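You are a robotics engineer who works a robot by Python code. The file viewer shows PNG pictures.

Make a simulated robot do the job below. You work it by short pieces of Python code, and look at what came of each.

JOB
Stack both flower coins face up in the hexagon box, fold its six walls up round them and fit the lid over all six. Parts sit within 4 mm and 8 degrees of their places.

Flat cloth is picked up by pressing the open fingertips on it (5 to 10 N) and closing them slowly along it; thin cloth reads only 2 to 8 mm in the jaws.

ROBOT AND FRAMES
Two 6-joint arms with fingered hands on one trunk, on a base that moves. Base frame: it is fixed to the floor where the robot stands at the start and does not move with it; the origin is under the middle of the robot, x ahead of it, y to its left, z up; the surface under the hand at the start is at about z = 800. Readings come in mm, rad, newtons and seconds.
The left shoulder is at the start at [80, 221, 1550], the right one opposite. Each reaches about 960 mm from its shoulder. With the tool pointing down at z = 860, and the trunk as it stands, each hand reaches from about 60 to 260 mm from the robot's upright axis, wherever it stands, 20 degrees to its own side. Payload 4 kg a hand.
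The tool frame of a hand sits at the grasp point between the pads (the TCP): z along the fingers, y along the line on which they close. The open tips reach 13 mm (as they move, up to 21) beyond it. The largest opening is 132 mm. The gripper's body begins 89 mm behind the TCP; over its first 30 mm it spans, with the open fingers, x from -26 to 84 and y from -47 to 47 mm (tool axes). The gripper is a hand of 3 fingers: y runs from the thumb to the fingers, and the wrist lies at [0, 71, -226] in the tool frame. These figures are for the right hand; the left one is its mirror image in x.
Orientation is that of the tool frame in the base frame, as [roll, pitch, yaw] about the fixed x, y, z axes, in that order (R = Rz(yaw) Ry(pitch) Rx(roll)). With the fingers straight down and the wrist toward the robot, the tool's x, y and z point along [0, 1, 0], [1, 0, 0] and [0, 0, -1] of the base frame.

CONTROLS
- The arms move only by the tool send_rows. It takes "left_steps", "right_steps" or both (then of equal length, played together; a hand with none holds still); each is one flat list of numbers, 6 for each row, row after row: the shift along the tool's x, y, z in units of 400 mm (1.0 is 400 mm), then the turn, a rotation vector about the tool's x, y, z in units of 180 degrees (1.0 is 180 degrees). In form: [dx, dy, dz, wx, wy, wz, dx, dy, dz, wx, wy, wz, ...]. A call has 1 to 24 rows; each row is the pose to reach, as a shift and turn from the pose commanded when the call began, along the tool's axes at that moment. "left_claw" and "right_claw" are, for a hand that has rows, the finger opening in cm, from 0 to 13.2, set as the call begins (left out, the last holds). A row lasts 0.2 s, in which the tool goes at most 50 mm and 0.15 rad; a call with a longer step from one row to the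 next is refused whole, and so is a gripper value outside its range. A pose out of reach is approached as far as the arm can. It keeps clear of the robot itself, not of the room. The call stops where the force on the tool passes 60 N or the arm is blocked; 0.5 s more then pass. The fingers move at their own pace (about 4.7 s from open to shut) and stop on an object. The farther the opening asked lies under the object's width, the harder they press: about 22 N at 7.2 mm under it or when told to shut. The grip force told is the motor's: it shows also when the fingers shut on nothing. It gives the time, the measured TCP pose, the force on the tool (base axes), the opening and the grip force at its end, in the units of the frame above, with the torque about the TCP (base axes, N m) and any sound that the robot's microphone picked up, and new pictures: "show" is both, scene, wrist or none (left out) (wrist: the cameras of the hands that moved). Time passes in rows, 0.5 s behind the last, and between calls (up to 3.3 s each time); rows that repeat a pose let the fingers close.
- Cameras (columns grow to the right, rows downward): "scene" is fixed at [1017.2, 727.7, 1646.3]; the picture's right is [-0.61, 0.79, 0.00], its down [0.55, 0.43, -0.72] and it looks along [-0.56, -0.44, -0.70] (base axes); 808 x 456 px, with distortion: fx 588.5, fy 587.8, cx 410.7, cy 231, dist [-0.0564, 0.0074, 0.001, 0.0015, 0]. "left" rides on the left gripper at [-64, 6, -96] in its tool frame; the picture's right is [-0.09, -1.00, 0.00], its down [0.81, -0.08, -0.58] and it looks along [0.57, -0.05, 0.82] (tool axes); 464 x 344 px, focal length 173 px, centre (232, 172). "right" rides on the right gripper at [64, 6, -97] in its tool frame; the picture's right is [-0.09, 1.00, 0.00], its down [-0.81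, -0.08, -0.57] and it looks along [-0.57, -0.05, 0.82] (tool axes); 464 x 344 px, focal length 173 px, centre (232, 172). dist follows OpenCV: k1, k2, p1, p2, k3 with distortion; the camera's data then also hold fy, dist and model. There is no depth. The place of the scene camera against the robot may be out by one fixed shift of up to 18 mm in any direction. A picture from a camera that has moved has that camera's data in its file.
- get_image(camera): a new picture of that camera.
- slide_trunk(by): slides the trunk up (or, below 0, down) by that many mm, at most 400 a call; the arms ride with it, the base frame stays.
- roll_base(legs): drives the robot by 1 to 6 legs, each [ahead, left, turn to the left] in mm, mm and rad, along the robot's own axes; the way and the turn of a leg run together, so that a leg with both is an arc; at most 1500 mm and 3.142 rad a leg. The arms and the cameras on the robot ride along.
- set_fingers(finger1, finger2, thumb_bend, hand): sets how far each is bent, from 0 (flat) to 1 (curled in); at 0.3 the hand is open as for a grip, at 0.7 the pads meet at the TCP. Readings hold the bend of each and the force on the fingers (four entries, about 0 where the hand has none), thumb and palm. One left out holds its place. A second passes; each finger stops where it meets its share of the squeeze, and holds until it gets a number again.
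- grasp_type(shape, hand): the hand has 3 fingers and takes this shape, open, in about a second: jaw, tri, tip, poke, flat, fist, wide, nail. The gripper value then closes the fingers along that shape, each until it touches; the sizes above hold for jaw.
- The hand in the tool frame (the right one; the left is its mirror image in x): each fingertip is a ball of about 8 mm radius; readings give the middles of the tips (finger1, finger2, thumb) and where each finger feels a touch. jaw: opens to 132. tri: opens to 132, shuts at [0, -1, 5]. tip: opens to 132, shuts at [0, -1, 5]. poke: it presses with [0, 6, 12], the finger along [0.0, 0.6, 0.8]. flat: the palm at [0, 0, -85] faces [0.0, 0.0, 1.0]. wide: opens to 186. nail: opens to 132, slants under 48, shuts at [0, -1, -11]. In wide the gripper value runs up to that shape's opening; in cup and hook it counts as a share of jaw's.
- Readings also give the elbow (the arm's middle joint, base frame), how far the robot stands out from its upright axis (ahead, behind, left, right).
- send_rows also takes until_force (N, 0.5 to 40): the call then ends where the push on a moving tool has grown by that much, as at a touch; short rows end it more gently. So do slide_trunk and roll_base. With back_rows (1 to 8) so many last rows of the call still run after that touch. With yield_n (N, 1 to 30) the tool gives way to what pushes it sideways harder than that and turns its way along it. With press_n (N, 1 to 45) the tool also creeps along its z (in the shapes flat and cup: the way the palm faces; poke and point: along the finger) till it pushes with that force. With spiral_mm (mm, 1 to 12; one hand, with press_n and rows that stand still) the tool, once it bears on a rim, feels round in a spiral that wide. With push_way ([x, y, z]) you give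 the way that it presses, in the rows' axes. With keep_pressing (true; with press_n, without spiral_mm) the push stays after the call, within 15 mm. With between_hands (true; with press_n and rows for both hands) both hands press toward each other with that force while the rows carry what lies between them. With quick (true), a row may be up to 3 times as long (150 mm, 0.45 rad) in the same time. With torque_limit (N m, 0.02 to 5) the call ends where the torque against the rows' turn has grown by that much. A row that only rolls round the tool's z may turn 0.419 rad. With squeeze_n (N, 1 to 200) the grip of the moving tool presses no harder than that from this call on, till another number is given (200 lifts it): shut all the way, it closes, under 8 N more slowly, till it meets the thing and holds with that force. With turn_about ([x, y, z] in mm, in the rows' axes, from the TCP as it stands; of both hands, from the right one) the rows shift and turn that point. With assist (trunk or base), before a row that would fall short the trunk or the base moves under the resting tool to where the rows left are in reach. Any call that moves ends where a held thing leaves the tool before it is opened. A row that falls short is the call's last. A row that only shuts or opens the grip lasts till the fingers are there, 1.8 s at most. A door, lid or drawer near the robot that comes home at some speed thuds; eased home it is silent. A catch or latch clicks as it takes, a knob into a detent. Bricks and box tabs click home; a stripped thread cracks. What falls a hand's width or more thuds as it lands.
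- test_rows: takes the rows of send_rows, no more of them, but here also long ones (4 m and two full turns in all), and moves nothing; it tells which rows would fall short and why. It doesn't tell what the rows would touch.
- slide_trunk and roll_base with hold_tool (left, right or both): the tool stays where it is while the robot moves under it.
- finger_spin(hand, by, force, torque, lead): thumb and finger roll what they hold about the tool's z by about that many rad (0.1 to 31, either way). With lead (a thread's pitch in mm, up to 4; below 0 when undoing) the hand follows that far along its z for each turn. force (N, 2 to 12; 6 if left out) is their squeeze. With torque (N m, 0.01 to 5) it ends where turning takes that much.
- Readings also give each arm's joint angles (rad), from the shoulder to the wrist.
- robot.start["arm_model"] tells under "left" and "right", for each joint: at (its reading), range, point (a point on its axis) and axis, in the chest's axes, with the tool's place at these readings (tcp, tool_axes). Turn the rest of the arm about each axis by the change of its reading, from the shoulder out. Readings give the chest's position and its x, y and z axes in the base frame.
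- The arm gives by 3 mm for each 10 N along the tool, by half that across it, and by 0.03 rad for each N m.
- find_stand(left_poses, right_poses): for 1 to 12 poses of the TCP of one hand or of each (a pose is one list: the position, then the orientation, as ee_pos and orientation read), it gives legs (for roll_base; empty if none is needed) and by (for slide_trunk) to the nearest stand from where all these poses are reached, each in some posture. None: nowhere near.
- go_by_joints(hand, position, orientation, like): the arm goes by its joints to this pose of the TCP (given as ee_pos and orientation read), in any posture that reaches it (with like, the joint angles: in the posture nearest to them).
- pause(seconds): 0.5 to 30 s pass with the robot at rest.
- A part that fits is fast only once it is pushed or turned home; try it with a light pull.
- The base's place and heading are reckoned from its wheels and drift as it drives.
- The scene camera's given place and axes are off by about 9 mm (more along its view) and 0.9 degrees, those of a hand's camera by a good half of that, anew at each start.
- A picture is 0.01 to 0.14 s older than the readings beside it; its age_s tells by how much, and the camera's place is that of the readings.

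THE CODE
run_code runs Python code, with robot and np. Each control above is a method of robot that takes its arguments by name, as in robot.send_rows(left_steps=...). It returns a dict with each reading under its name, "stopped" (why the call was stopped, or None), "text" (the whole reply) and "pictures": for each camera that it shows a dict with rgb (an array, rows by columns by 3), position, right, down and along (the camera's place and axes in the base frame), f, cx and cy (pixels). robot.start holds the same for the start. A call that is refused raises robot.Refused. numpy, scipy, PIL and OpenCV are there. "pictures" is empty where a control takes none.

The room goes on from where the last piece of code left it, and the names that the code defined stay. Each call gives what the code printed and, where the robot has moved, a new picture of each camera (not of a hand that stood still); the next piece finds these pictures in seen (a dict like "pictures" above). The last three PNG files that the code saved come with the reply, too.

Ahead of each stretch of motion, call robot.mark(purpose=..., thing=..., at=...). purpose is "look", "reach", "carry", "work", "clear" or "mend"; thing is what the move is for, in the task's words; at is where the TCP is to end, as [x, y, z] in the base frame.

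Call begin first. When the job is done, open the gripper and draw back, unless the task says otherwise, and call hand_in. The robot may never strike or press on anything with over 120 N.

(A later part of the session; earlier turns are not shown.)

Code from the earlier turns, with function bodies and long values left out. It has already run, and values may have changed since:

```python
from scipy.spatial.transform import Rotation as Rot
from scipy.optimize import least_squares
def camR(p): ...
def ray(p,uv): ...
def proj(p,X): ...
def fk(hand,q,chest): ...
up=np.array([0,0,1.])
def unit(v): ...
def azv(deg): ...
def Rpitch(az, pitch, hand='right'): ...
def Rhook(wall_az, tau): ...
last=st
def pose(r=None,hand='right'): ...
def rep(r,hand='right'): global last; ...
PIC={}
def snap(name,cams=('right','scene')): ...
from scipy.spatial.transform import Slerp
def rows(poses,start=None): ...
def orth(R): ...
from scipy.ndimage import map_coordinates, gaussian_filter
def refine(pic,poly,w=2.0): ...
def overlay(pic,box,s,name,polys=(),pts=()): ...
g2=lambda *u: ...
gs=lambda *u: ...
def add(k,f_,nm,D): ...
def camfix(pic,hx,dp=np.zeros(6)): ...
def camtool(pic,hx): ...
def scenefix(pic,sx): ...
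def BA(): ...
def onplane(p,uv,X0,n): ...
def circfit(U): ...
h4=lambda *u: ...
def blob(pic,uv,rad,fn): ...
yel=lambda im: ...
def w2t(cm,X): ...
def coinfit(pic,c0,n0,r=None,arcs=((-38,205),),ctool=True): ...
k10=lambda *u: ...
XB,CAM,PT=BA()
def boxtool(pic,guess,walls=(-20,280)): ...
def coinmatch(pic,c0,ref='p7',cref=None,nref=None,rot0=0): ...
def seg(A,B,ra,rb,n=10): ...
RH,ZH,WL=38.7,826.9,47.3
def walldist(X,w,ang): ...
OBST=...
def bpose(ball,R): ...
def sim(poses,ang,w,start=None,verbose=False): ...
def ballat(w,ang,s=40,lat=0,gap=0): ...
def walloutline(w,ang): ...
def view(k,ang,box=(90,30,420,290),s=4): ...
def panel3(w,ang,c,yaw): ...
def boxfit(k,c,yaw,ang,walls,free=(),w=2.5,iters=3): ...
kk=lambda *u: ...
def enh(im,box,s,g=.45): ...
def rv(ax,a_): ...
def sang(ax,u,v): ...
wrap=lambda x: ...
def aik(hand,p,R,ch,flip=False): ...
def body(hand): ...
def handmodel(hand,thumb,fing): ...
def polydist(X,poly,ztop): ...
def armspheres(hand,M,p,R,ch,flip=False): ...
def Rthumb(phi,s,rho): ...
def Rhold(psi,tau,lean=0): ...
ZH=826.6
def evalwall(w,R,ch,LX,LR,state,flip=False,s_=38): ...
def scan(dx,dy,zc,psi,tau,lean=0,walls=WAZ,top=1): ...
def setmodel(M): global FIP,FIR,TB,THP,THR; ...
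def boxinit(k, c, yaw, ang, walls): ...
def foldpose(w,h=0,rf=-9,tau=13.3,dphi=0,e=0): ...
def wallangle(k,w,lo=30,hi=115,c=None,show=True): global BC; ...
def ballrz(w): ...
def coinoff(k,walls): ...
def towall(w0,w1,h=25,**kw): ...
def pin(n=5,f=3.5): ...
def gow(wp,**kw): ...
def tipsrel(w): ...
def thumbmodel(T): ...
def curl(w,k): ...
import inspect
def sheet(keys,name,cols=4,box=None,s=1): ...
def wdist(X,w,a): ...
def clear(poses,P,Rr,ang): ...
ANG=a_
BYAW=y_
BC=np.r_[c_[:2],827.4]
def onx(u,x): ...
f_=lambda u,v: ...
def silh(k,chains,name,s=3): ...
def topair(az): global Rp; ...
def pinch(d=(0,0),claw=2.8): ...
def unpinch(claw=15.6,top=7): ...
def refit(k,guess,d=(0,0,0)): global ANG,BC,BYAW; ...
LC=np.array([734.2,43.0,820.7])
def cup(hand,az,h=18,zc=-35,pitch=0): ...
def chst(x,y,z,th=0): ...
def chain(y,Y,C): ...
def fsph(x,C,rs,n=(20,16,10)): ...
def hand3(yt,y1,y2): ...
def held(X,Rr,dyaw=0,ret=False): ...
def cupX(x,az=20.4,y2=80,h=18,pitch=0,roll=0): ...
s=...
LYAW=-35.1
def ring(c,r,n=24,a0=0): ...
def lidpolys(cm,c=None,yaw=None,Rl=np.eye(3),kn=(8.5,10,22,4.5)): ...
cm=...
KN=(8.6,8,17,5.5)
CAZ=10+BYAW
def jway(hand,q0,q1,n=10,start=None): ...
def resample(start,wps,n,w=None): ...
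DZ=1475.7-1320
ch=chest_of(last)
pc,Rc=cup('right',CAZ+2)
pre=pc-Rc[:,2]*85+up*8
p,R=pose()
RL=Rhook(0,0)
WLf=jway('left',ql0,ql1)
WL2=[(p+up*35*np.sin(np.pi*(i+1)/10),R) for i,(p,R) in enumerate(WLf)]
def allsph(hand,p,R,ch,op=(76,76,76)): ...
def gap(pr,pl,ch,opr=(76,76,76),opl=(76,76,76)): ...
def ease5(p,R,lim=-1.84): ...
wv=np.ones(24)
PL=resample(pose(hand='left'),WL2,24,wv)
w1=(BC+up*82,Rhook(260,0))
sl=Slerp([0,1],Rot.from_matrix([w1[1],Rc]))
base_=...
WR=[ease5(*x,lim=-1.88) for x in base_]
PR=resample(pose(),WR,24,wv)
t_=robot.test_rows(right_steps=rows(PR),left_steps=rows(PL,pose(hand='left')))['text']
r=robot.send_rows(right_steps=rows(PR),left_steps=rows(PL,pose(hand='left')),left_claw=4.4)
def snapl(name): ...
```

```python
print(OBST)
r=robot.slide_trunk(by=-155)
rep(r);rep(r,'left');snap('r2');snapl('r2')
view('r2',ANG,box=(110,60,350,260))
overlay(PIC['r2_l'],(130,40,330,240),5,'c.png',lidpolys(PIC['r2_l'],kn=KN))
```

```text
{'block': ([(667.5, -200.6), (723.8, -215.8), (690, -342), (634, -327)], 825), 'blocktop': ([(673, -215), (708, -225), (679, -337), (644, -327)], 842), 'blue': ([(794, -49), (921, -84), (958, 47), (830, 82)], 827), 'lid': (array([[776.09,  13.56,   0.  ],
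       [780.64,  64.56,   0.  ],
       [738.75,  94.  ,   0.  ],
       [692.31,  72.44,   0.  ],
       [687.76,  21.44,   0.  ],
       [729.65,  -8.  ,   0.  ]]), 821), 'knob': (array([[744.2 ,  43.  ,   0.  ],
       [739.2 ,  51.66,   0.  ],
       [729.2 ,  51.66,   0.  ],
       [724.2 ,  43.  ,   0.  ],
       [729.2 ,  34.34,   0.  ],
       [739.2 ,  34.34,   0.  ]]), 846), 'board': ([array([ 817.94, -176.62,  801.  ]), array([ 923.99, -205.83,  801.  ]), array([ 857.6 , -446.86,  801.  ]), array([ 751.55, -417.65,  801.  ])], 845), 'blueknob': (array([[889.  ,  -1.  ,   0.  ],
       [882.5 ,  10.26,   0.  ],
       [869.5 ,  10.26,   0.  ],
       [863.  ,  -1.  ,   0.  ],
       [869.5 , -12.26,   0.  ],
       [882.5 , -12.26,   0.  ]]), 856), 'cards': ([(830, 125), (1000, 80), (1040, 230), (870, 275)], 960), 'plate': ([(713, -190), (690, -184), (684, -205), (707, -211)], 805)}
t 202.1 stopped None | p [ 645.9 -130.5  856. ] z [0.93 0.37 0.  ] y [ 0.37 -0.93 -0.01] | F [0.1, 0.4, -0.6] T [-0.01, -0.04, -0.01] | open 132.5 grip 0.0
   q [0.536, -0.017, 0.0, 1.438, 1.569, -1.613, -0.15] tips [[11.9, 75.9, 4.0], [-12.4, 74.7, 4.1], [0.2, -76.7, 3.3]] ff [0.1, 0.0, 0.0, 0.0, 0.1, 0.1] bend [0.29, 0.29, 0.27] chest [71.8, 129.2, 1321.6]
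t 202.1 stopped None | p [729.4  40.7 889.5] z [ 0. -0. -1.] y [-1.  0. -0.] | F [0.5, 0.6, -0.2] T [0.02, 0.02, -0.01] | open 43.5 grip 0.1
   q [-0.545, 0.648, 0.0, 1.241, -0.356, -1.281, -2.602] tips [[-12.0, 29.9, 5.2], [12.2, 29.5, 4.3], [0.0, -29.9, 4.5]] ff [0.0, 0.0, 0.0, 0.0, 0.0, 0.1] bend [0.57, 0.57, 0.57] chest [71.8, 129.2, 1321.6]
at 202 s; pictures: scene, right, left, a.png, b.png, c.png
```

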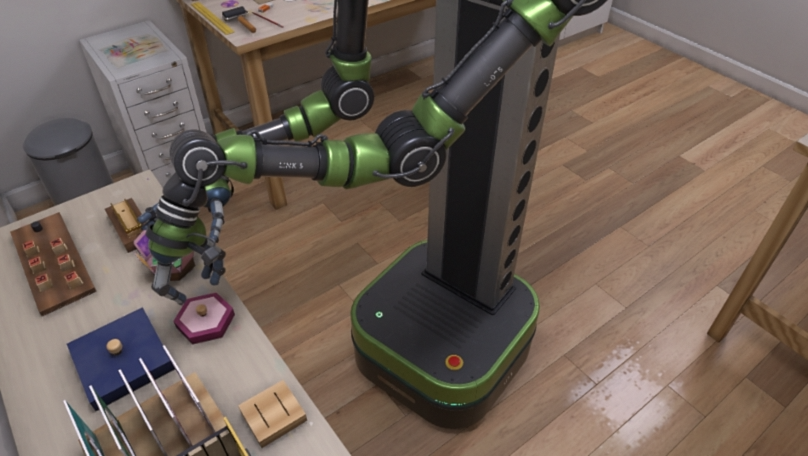

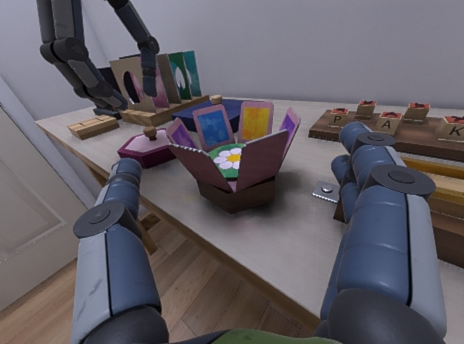

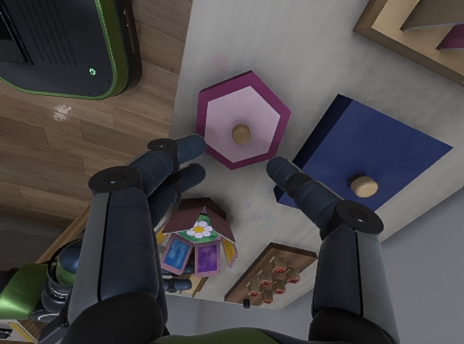

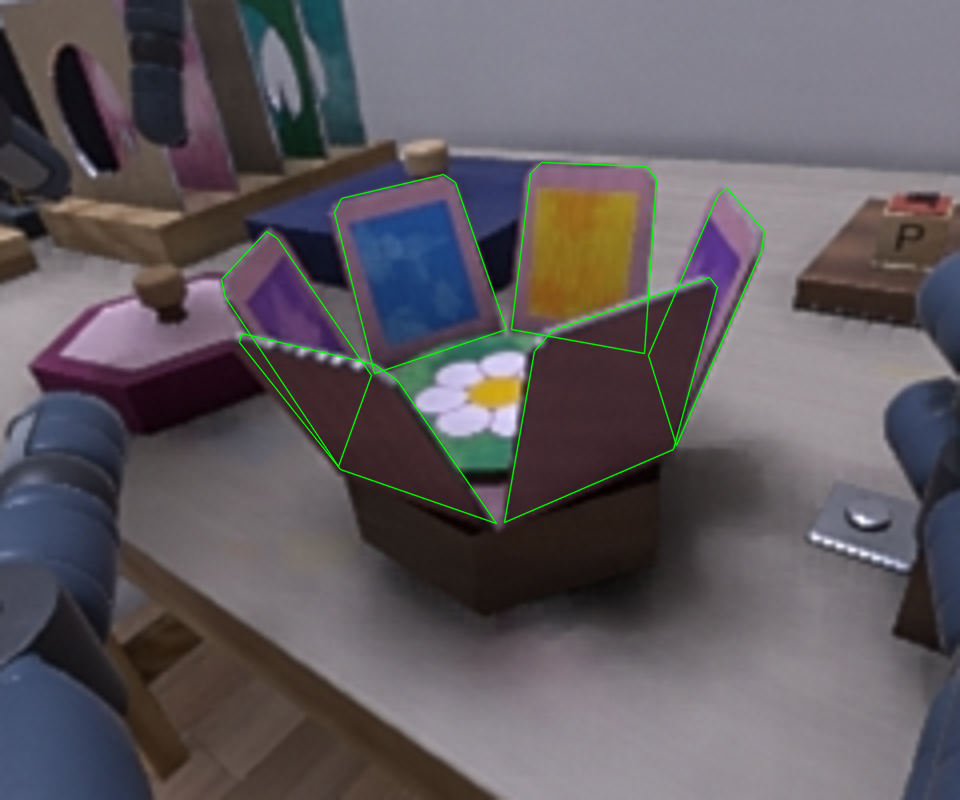

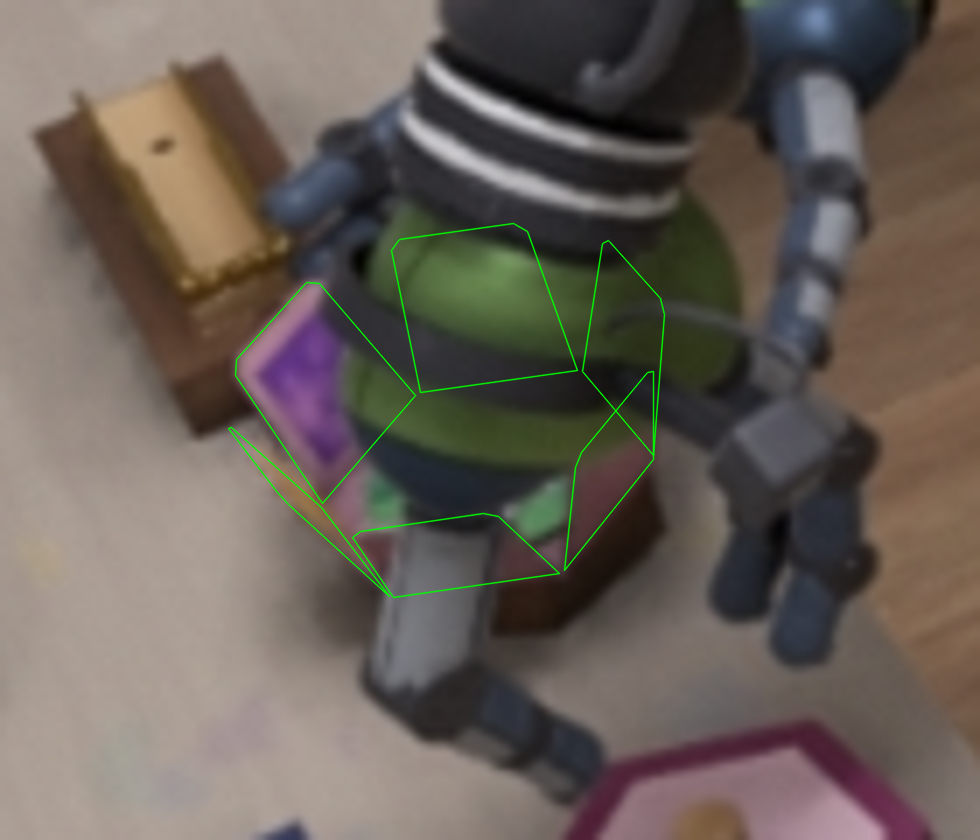

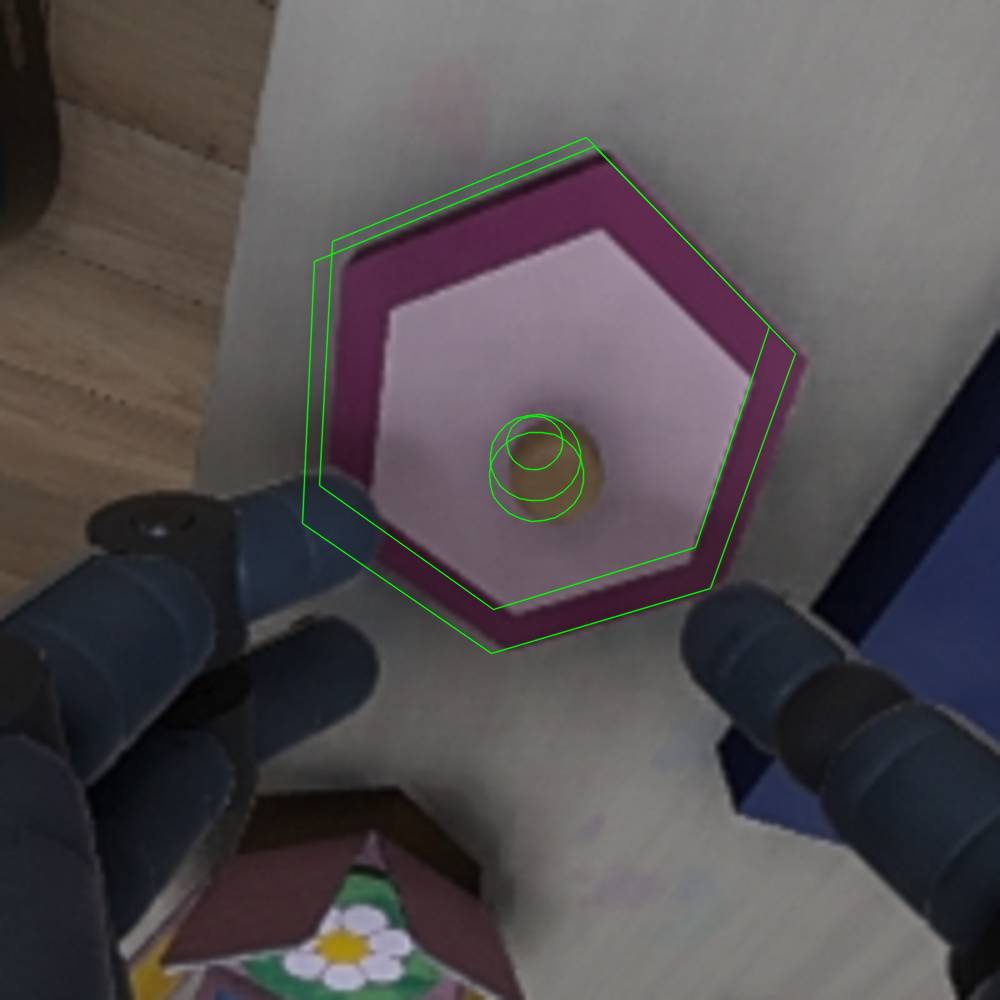

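```python
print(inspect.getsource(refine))
def edgepts(pic,u,r,angs,w=3):
    im=gaussian_filter(pic['rgb'].astype(float),(.6,.6,0));out=[];s=np.arange(r-w,r+w,.1)
    for a in np.radians(angs):
        d=np.array([np.cos(a),np.sin(a)]);Q=u+s[:,None]*d
        f=lambda Q:np.stack([map_coordinates(im[...,c],[Q[:,1],Q[:,0]],order=3,mode='nearest') for c in range(3)],1)
        g=np.linalg.norm(f(Q+.6*d)-f(Q-.6*d),axis=1);out.append(Q[g.argmax()])
    return np.array(out)
c5=lambda u:(np.array(u,float)+.5)/5-.5+[130,40]
pl2=PIC['r2_l'];pl1=PIC['r1_l']
E=[edgepts(pl1,c5((322,527)),12.2,range(-100,70,15)),edgepts(pl2,c5((326,671)),10.8,range(-100,70,15)),edgepts(pl2,c5((739,642)),11.6,range(140,310,15))]
U2=refine(pl2,c5([(693,562),(752,378),(603,229),(392,311),(372,512),(507,615)]),2)
U1=refine(pl1,proj(pl1,ring(LC,40.5,6,LYAW))+[2,0],3);U1=refine(pl1,U1,1.5)
def lcam(pic,x,world=True):
    p,R=pic['tcp'];Rc=orth(camR(pic).T)@Rot.from_rotvec(x[3:6]).as_matrix();pos=np.array(pic['position'])+R@x[:3]
    if world: pos=pos+x[6:9]
    else: pos=R.T@(pos-p);Rc=R.T@Rc
    d=dict(pic);d.update(position=pos,right=Rc[:,0],down=Rc[:,1],along=Rc[:,2]);return d
def lres(x):
    r=[];c=lcam(pl2,x,False)
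    for e,t in zip(E,pl2['tips']):
        for u in e:
            o,d=ray(c,u);d=unit(d);r.append((np.linalg.norm(np.cross(np.array(t)-o,d))-8)/1.0)
    for pic,U in ((pl1,U1),(pl2,U2)): r+=list((proj(lcam(pic,x),ring(LC,x[9],6,LYAW+x[10]))-U).ravel()/.5)
    return np.r_[r,x[:3]/4,x[3:6]/.007,x[6:9]/2,x[10]/.7]
s=least_squares(lres,np.r_[np.zeros(9),40.5,0],loss='soft_l1');XL=s.x;print(np.round(XL[:3],2),np.degrees(XL[3:6]),XL[6:],s.fun.std())
overlay(pl2,(130,40,330,240),5,'a.png',lidpolys(lcam(pl2,XL),kn=KN),np.vstack(E+[U2]))
cm=camfix(PIC['r2'],XB[:6]);p,R=pose(hand='left');T=np.array(last['left_fingertips'])@R.T+p+XL[6:9]
def ballpoly(cm,c,r=8):
    d=unit(c-cm['position']);a=unit(np.cross(d,up));b=np.cross(d,a);return proj(cm,np.array([c+r*(a*np.cos(t)+b*np.sin(t)) for t in np.linspace(0,6.28,24)]))
overlay(PIC['r2'],(80,55,200,175),8,'b.png',lidpolys(cm,kn=KN)+[ballpoly(cm,t) for t in T])
```

```text
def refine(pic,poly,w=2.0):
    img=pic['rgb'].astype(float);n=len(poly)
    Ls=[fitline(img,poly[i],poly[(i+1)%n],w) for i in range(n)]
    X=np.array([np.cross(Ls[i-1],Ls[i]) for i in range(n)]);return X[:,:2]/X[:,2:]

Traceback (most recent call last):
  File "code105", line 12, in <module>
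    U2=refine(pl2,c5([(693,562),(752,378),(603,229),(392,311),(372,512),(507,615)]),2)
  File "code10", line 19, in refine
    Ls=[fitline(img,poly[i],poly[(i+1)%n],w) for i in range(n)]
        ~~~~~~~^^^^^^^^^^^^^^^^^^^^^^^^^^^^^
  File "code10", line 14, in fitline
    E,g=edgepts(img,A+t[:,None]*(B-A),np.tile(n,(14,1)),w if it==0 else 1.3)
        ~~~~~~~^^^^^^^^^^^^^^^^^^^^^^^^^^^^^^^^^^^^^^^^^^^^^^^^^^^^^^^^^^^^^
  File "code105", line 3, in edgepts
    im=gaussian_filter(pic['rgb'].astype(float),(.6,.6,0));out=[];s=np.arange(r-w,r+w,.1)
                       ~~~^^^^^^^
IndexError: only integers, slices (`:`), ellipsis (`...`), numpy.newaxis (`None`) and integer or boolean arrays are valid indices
at 202 s; pictures: none, as the robot has not moved
```

```python
import linecache,re
ballpts=edgepts
src=''.join(linecache.getlines('code10'));m=re.search(r'def edgepts.*?(?=\ndef )',src,re.S);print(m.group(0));exec(m.group(0))
U2=refine(pl2,c5([(693,562),(752,378),(603,229),(392,311),(372,512),(507,615)]),2)
U1=refine(pl1,proj(pl1,ring(LC,40.5,6,LYAW))+[2,0],2.5);U1=refine(pl1,U1,1.5)
def lcam(pic,x,world=True):
    p,R=pic['tcp'];Rc=orth(camR(pic).T)@Rot.from_rotvec(x[3:6]).as_matrix();pos=np.array(pic['position'])+R@x[:3]
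    if world: pos=pos+x[6:9]
    else: pos=R.T@(pos-p);Rc=R.T@Rc
    d=dict(pic);d.update(position=pos,right=Rc[:,0],down=Rc[:,1],along=Rc[:,2]);return d
def lres(x):
    r=[];c=lcam(pl2,x,False)
    for e,t in zip(E,pl2['tips']):
        for u in e:
            o,d=ray(c,u);d=unit(d);r.append((np.linalg.norm(np.cross(np.array(t)-o,d))-8)/1.0)
    for pic,U in ((pl1,U1),(pl2,U2)): r+=list((proj(lcam(pic,x),ring(LC,x[9],6,LYAW+x[10]))-U).ravel()/.5)
    return np.r_[r,x[:3]/4,x[3:6]/.007,x[6:9]/2,x[10]/.7]
s=least_squares(lres,np.r_[np.zeros(9),40.5,0],loss='soft_l1');XL=s.x;print(np.round(XL[:3],2),np.degrees(XL[3:6]),XL[6:],s.fun.std())
overlay(pl2,(130,40,330,240),5,'a.png',lidpolys(lcam(pl2,XL),kn=KN),np.vstack(E+[U2]))
cm=camfix(PIC['r2'],XB[:6]);p,R=pose(hand='left');T=np.array(last['left_fingertips'])@R.T+p+XL[6:9]
def ballpoly(cm,c,r=8):
    d=unit(c-cm['position']);a=unit(np.cross(d,up));b=np.cross(d,a);return proj(cm,np.array([c+r*(a*np.cos(t)+b*np.sin(t)) for t in np.linspace(0,6.28,24)]))
overlay(PIC['r2'],(80,55,200,175),8,'b.png',lidpolys(cm,kn=KN)+[ballpoly(cm,t) for t in T])
```

```text
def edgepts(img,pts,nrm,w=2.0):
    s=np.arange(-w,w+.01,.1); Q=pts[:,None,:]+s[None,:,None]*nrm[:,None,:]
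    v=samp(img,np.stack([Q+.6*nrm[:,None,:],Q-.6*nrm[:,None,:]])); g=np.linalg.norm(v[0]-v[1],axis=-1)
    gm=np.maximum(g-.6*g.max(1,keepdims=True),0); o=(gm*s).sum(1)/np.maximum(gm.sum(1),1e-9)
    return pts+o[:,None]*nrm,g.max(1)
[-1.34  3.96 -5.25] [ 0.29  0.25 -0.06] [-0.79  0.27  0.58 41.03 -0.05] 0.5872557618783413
at 202 s; pictures: a.png, b.png
```

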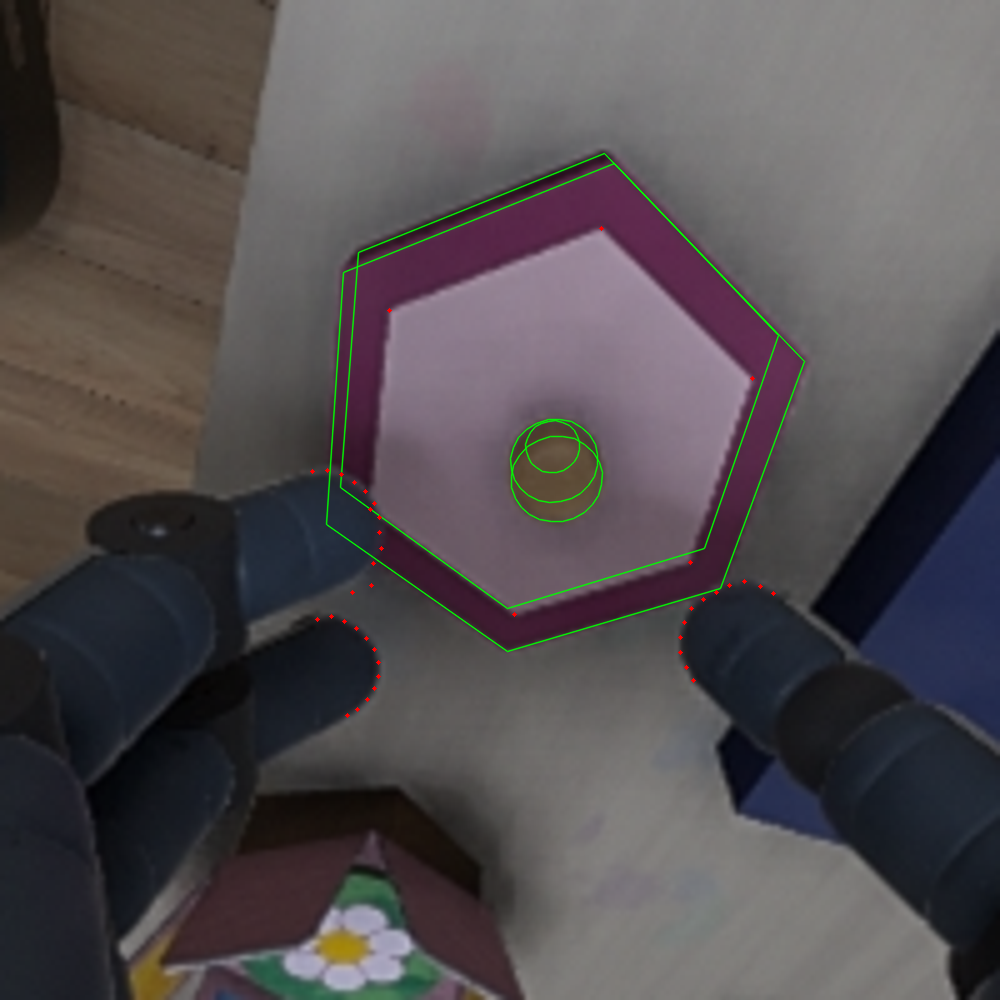

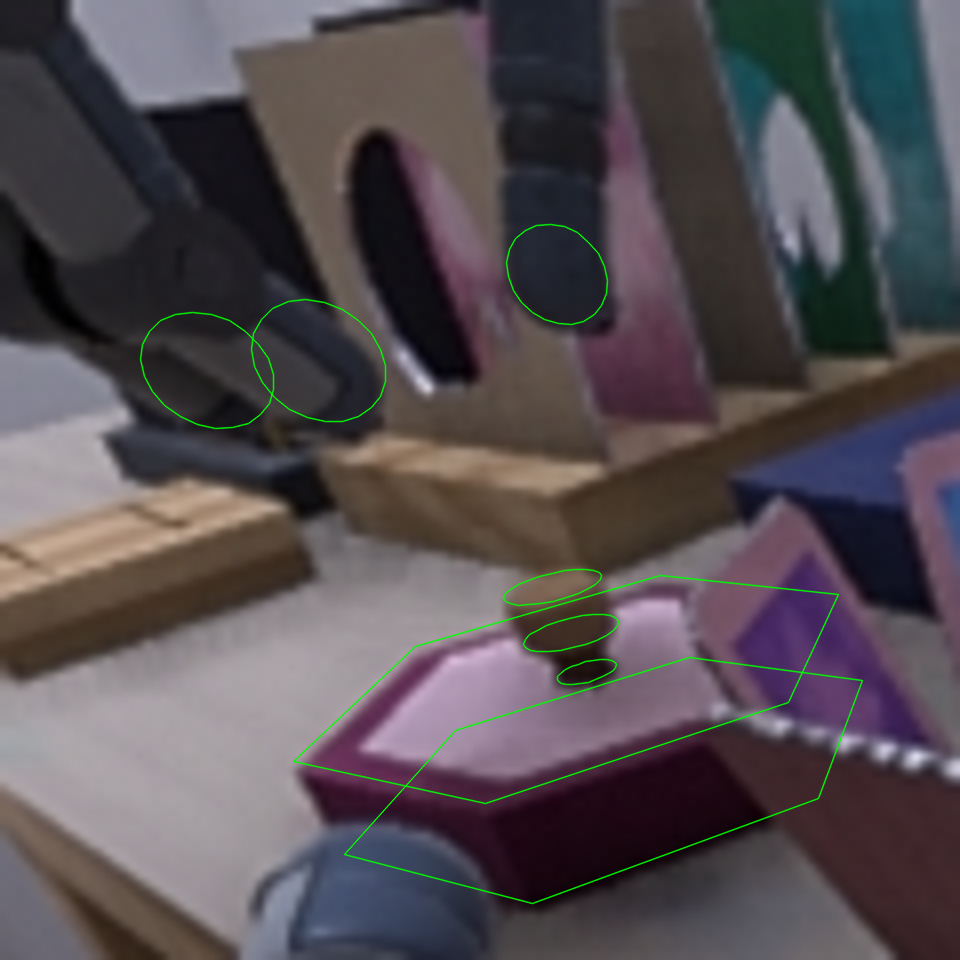

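```python
def go2(pr=None,pl=None,**kw):
    a={}
    if pr: a['right_steps']=rows(pr)
    if pl: a['left_steps']=rows(pl,pose(hand='left'))
    r=robot.send_rows(**a,**kw)
    if pr: rep(r)
    if pl: rep(r,'left')
    return r
c_,y_,_=boxfit('r2',BC,BYAW,ANG,(-20,40))
pc,Rc=cup('right',CAZ+2,h=18,zc=-31)
gl=LC+[2.6,0,16.9]-XL[6:9]
wv=np.ones(9);wv[[0,-1]]=.5
PR=resample(pose(),[(pc-Rc[:,2]*35+up*2,Rc),(pc,Rc)],9,wv);PL=resample(pose(hand='left'),[(gl+up*22,RL),(gl,RL)],9,wv)
go2(PR,PL,until_force=4)
snap('r3');snapl('r3')
view('r3',ANG,box=(40,60,424,344),s=3)
overlay(PIC['r3_l'],(130,60,330,260),5,'b.png',lidpolys(lcam(PIC['r3_l'],XL),kn=KN))
```

```text
box [ 690.75 -110.14  826.87    9.95] rms 4.14
load 0.2
load 0.13
t 205.8 stopped None | p [720.5 -99.  843.6] z [0.93 0.37 0.  ] y [ 0.37 -0.93  0.  ] | F [-0.9, 0.9, -0.6] T [0.0, 0.02, -0.04] | open 132.5 grip 0.0
   q [0.377, 0.141, 0.0, 1.215, 1.599, -1.457, -0.223] tips [[11.9, 75.9, 4.0], [-12.4, 74.7, 4.1], [0.2, -76.7, 3.3]] ff [0.1, 0.0, 0.0, 0.0, 0.0, 0.1] bend [0.29, 0.29, 0.27] chest [72.3, 129.2, 1321.7]
   extra {"left joints allow a turn about the tool's z of": [0.349, -1.047], "right joints allow a turn about the tool's z of": [1.745, -2.618]}
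t 205.8 stopped None | p [738.1  42.8 834.9] z [ 0. -0. -1.] y [-1.  0. -0.] | F [-0.7, 0.0, 0.2] T [0.0, 0.01, -0.01] | open 43.5 grip 0.1
   q [-0.534, 0.644, 0.0, 1.093, -0.37, -1.134, -2.555] tips [[-12.0, 29.9, 5.2], [12.2, 29.5, 4.3], [0.0, -29.9, 4.5]] ff [0.0, 0.1, 0.1, 0.0, 0.1, 0.0] bend [0.57, 0.57, 0.57] chest [72.3, 129.2, 1321.7]
   extra {"left joints allow a turn about the tool's z of": [0.349, -1.047], "right joints allow a turn about the tool's z of": [1.745, -2.618]}
at 206 s; pictures: scene, right, left, a.png, b.png
```

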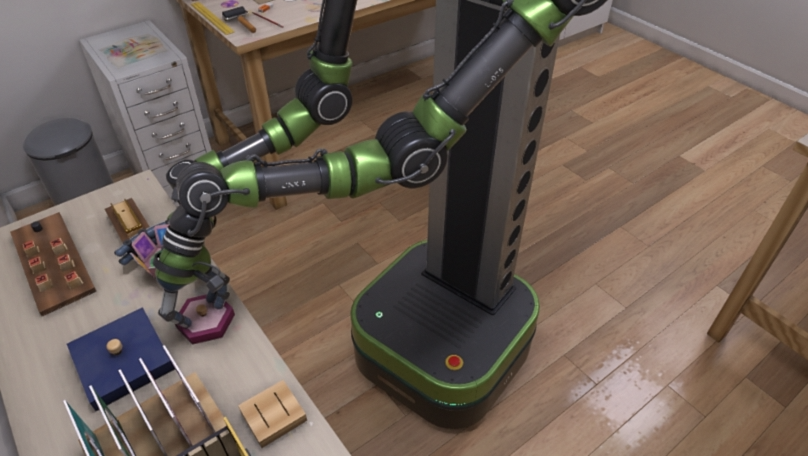

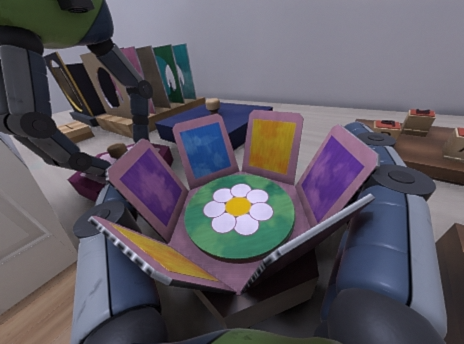

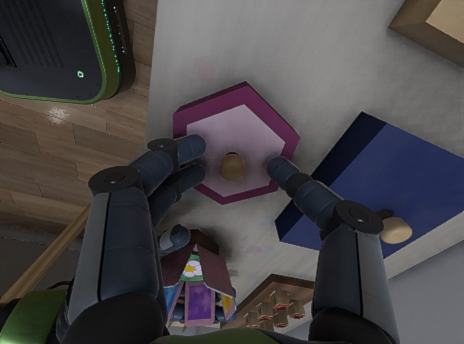

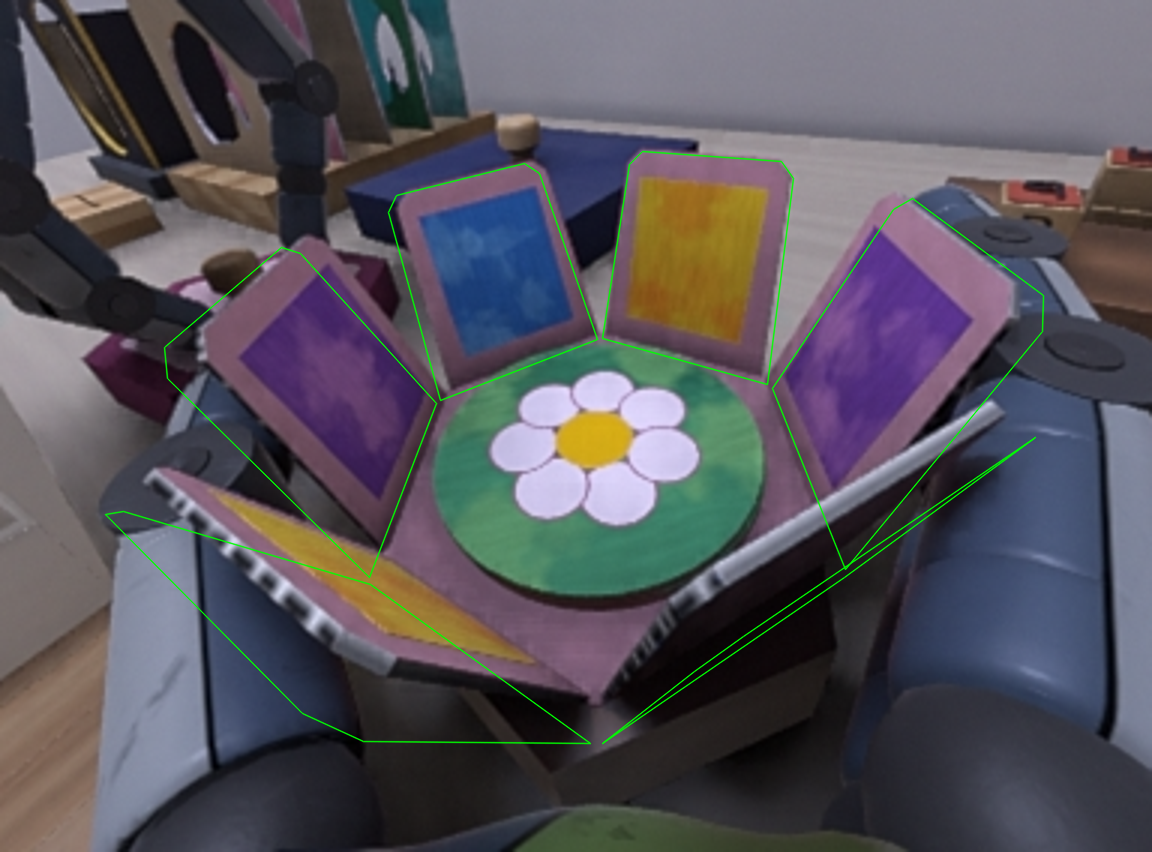

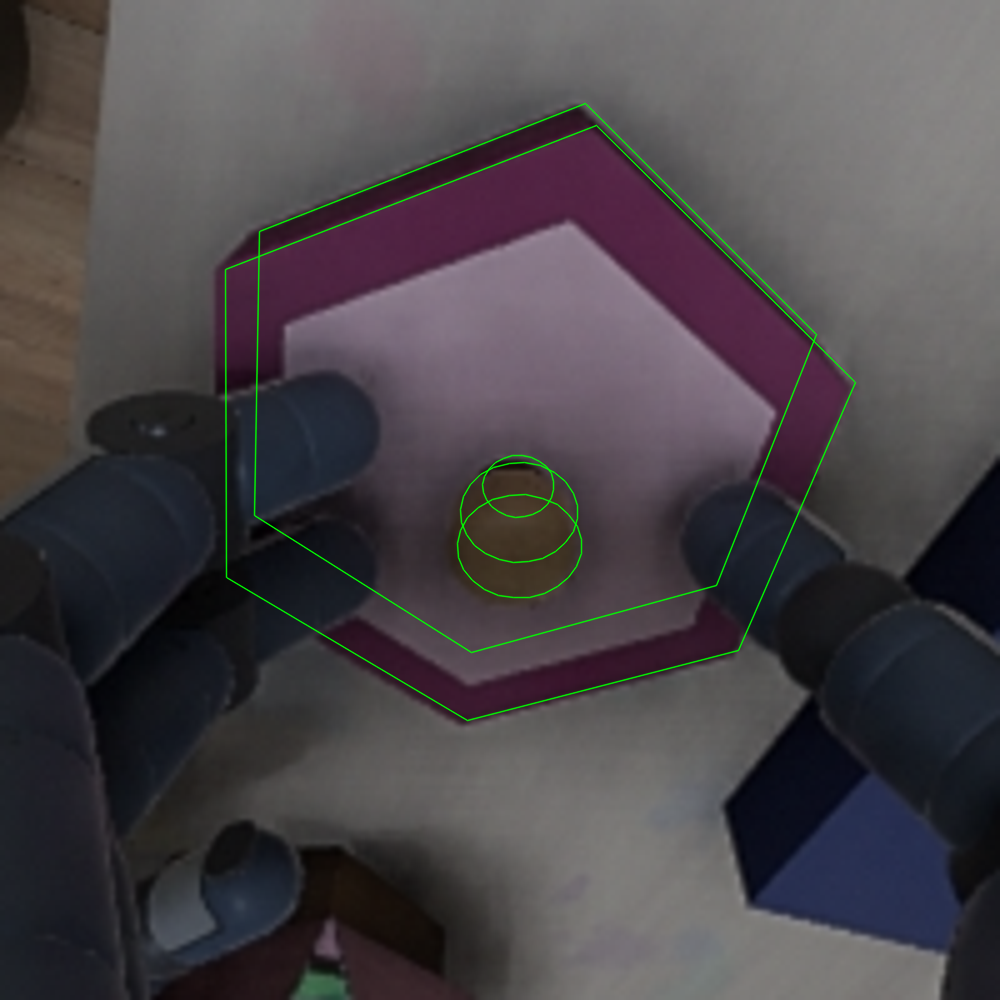

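```python
WK=(-20,40,100,160,220,280)
def bx(x,P):
    """box-local points (yaw 0, floor centre at origin) -> world"""
    return P@(Rot.from_rotvec(np.radians([x[4],x[5],0]))*Rot.from_euler('z',x[3],degrees=True)).as_matrix().T+x[:3]
def wloc(w,a,sl_=[(0,-21.5),(WL-3,-18.3),(WL,-15.3),(WL,15.3),(WL-3,18.3),(0,21.5)],o=0):
    n=azv(w);t=azv(w+90);a=np.radians(a);u=n*np.cos(a)+up*np.sin(a);m=n*np.sin(a)-up*np.cos(a)
    return np.array([n*RH+up*(ZH-827.3)+u*s+t*l+m*o for s,l in sl_])
def ploc(w,a): return panel3(w,a,np.zeros(3),0)
def show6(k,x,name='a.png',box=(40,60,424,344),s=3,extra=()):
    cm=getcam(k);overlay(PIC[k],box,s,name,[proj(cm,bx(x,wloc(w,x[6+i]))) for i,w in enumerate(WK)]+list(extra))
def getcam(k): return CAM['s'] if k.endswith('_s') else lcam(PIC[k],XL) if k.endswith('_l') else camfix(PIC[k],XB[:6])
def fit6(k,x0,pan,pts=(),tilt=5,w=2):
    """pan: {wall: four rough corners (px) or None}; pts: (wall,s,l,o,px)"""
    cm=getcam(k);O={}
    for z,U in pan.items():
        P=proj(cm,bx(x0,ploc(z,x0[6+WK.index(z)])))
        if U is not None:
            from scipy.optimize import linear_sum_assignment as lsa
            U=np.array(U);P=U[lsa(((P[:,None]-P.mean(0)-U+U.mean(0))**2).sum(2))[1]]
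        O[z]=refine(PIC[k],refine(PIC[k],P,w),1.5)
    def f(x):
        r=[(proj(cm,bx(x,ploc(z,x[6+WK.index(z)])))-U).ravel()/.4 for z,U in O.items()]
        r+=[(proj(cm,bx(x,wloc(z,x[6+WK.index(z)],[(s_,l)],o)))[0]-u)/1.2 for z,s_,l,o,u in pts]
        return np.r_[np.concatenate(r),x[4:6]/tilt,(x[6:]-x0[6:])/50]
    s=least_squares(f,x0,loss='soft_l1');x=s.x;p,R=PIC[k]['tcp']
    print('box',x[:4].round(1),'tilt',x[4:6].round(1),'walls',x[6:].round(1),'rms',round(s.fun.std(),2),'in tool',(R.T@(x[:3]-p)).round(1));return x
c3=lambda u:(np.array(u,float)+.5)/3-.5+[40,60]
X6=np.r_[BC,BYAW,0,0,[ANG[w] for w in WK]]
X6=fit6('r3',X6,{40:c3([(420,216),(537,184),(577,322),(469,359)]),-20:c3([(640,177),(767,187),(741,343),(625,316)]),280:c3([(875,225),(973,320),(833,488),(801,388)]),100:c3([(239,358),(330,264),(413,393),(380,498)])},
  [(160,0,22,0,c3((597,703))),(160,WL,-15.3,0,c3((152,478))),(160,WL,15.3,0,c3((337,645))),(220,WL,15.3,0,c3((995,407))),(220,WL,-15.3,0,c3((705,585)))])
show6('r3',X6);show6('r3_l',X6,'b.png',(135,210,275,340),7)
```

```text
box [ 695.9 -109.   826.5    8.9] tilt [-0.2 -0.3] walls [74.4 67.8 73.3 68.9 74.4 72.1] rms 2.03 in tool [-17.    0.2 -26.7]
at 206 s; pictures: a.png, b.png
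```

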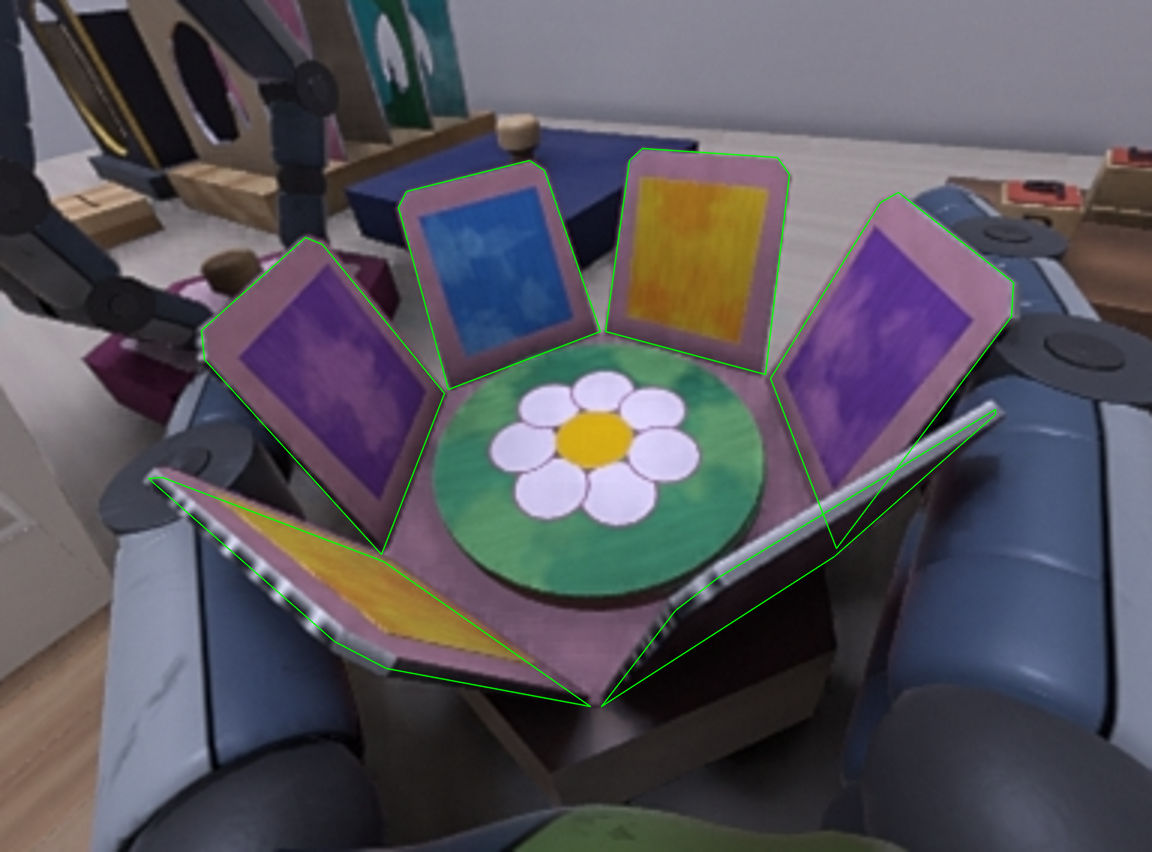

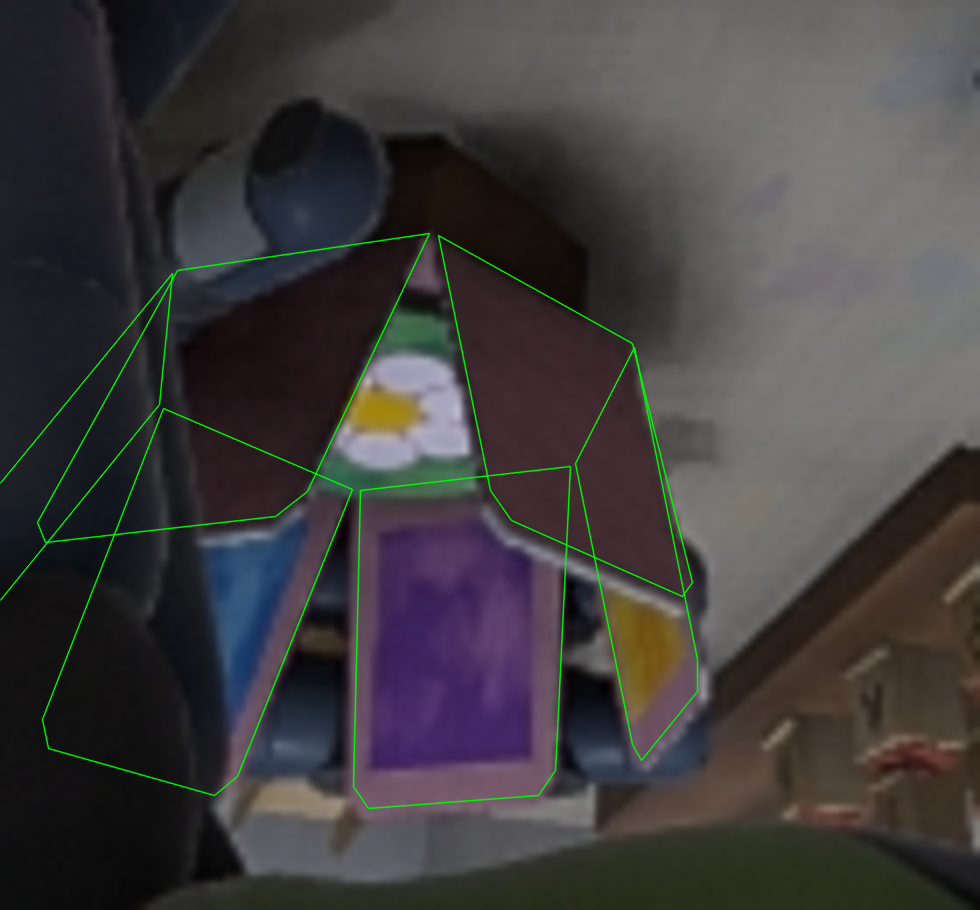

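```python
BYAW=8.9
print('now',held(*cupX([76.7,75.9,.2,-26.7,21.6-18.9],18.9,y2=74.7,h=17)))
SET=np.array([74,68,72,69,74,72.])
for y in (65,55,48,42,36,31,26):
    print('y',y)
    for zc in (-18,-22,-26,-30,-34,-38):
        best=min(((np.maximum(held(*cupX([y+1.5,y-1.5,yc,zc,2.5],18.9,y2=75,h=17)),SET),yc) for yc in (-1,0,1)),key=lambda a:((a[0]-SET+25)**2).sum())
        a=best[0];print('   ',zc,best[1],a.round(),'sum',round((a-SET).sum()),'E',round(((a-SET+25)**2).sum()/100))
```

```text
now [66.   66.   66.   66.   71.65 66.  ]
y 65
    -18 -1 [74. 68. 72. 69. 74. 72.] sum 0 E 38
    -22 -1 [74. 68. 72. 69. 74. 72.] sum 0 E 38
    -26 -1 [74. 68. 72. 69. 74. 72.] sum 0 E 38
    -30 -1 [74. 68. 72. 74. 77. 73.] sum 8 E 42
    -34 0 [74. 68. 72. 80. 84. 80.] sum 28 E 54
    -38 1 [74. 68. 79. 86. 91. 89.] sum 57 E 75
y 55
    -18 -1 [74. 68. 72. 69. 74. 76.] sum 4 E 40
    -22 -1 [74. 68. 72. 69. 74. 74.] sum 2 E 38
    -26 -1 [74. 68. 72. 70. 74. 72.] sum 1 E 38
    -30 -1 [74. 68. 72. 77. 79. 76.] sum 17 E 47
    -34 1 [74. 68. 73. 81. 87. 85.] sum 40 E 62
    -38 1 [74. 68. 85. 89. 93. 92.] sum 71 E 86
y 48
    -18 -1 [84. 68. 85. 69. 74. 88.] sum 40 E 63
    -22 -1 [83. 68. 82. 69. 74. 85.] sum 32 E 57
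    -26 -1 [80. 68. 78. 72. 76. 81.] sum 26 E 52
    -30 -1 [76. 68. 74. 80. 81. 79.] sum 28 E 54
    -34 0 [75. 68. 81. 85. 87. 86.] sum 53 E 71
    -38 1 [74. 68. 88. 91. 94. 94.] sum 81 E 94
y 42
    -18 1 [104.  92.  98.  69.  74. 104.] sum 112 E 126
    -22 1 [100.  92.  94.  69.  77. 100.] sum 102 E 113
    -26 1 [95. 86. 88. 71. 81. 95.] sum 87 E 97
    -30 1 [91. 79. 82. 77. 86. 91.] sum 77 E 87
    -34 1 [87. 73. 81. 85. 91. 91.] sum 79 E 89
    -38 1 [83. 68. 91. 94. 96. 96.] sum 99 E 109
y 36
    -18 -1 [111. 116. 116.  69.  74. 112.] sum 170 E 195
    -22 -1 [107. 116. 116.  73.  77. 107.] sum 166 E 186
    -26 1 [105. 107. 106.  75.  85. 106.] sum 155 E 165
    -30 1 [100.  99.  99.  82.  90. 100.] sum 141 E 144
    -34 1 [96. 91. 91. 90. 95. 95.] sum 128 E 129
    -38 1 [ 91.  83.  97.  98. 100. 100.] sum 140 E 142
y 31
    -18 -1 [116. 116. 116.  71.  76. 116.] sum 182 E 208
    -22 -1 [114. 116. 116.  77.  80. 116.] sum 190 E 211
    -26 -1 [109. 116. 116.  84.  85. 111.] sum 191 E 206
    -30 -1 [104. 116. 116.  92.  89. 104.] sum 192 E 203
    -34 1 [103. 106. 106.  94.  98. 102.] sum 179 E 182
    -38 1 [100. 100. 102. 103. 102. 102.] sum 182 E 184
y 26
    -18 0 [116. 116. 116.  74.  83. 116.] sum 192 E 214
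    -22 1 [116. 116. 116.  78.  89. 116.] sum 202 E 221
    -26 -1 [114. 116. 116.  90.  89. 116.] sum 213 E 229
    -30 -1 [109. 116. 116.  98.  93. 112.] sum 216 E 229
    -34 -1 [106. 116. 116. 107.  98. 105.] sum 219 E 231
    -38 -1 [104. 116. 116. 115. 102. 103.] sum 227 E 241
at 206 s; pictures: none, as the robot has not moved
```

```python
p,R=pose();pl_,Rl_=pose(hand='left')
Rc=Rpitch(21.6,0)@Rot.from_euler('z',7,degrees=True).as_matrix()
PR=resample((p,R),[(p+up*4.5,Rc)],4);PR+=[PR[-1]]*6
robot.mark(purpose='reach',thing='the lid',at=[float(v) for v in pl_+up*1.5])
go2(PR,[(pl_+[-.7,-.5,1.5],Rl_)]*10,left_claw=0,squeeze_n=6)
snap('r4');snapl('r4')
show6('r4',X6);overlay(PIC['r4_l'],(130,60,330,260),5,'b.png',lidpolys(getcam('r4_l'),kn=KN))
```

```text
load 0.27
t 207.9 stopped None | p [720.8 -99.2 847.9] z [ 0.93  0.37 -0.  ] y [ 0.36 -0.92 -0.12] | F [0.5, 1.6, 0.3] T [0.0, -0.01, -0.05] | open 132.5 grip 0.0
   q [0.377, 0.143, 0.0, 1.203, 1.67, -1.47, -0.143] tips [[11.9, 75.9, 4.0], [-12.4, 74.7, 4.1], [0.2, -76.7, 3.3]] ff [0.1, 0.0, 0.0, 0.1, 0.1, 0.1] bend [0.29, 0.29, 0.27] chest [71.9, 129.6, 1320.2]
   extra {'left_mean force': [0.1, -0.12, 0.17], 'left_touch': [[-7.2, 6.6, 4.9], [6.5, 6.8, 4.8], [2.0, -8.4, 4.1]], 'right_mean force': [-0.11, -0.25, 0.01], "left joints allow a turn about the tool's z of": [0.349, -1.047], "right joints allow a turn about the tool's z of": [1.745, -2.793]}
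t 207.9 stopped None | p [737.9  42.9 837.7] z [ 0. -0. -1.] y [-1.  0. -0.] | F [1.0, -0.2, -0.3] T [-0.03, 0.01, 0.02] | open 11.0 grip 6.0
   q [-0.536, 0.644, 0.0, 1.098, -0.372, -1.138, -2.553] tips [[-12.3, 10.8, 5.3], [12.4, 11.0, 4.5], [0.5, -13.8, 2.8]] ff [2.2, 2.5, 0.0, 0.0, 4.8, 0.0] bend [0.69, 0.68, 0.66] chest [71.9, 129.6, 1320.2]
   extra {'left_mean force': [0.1, -0.12, 0.17], 'left_touch': [[-7.2, 6.6, 4.9], [6.5, 6.8, 4.8], [2.0, -8.4, 4.1]], 'right_mean force': [-0.11, -0.25, 0.01], "left joints allow a turn about the tool's z of": [0.349, -1.047], "right joints allow a turn about the tool's z of": [1.745, -2.793]}
at 208 s; pictures: scene, right, left, a.png, b.png
```

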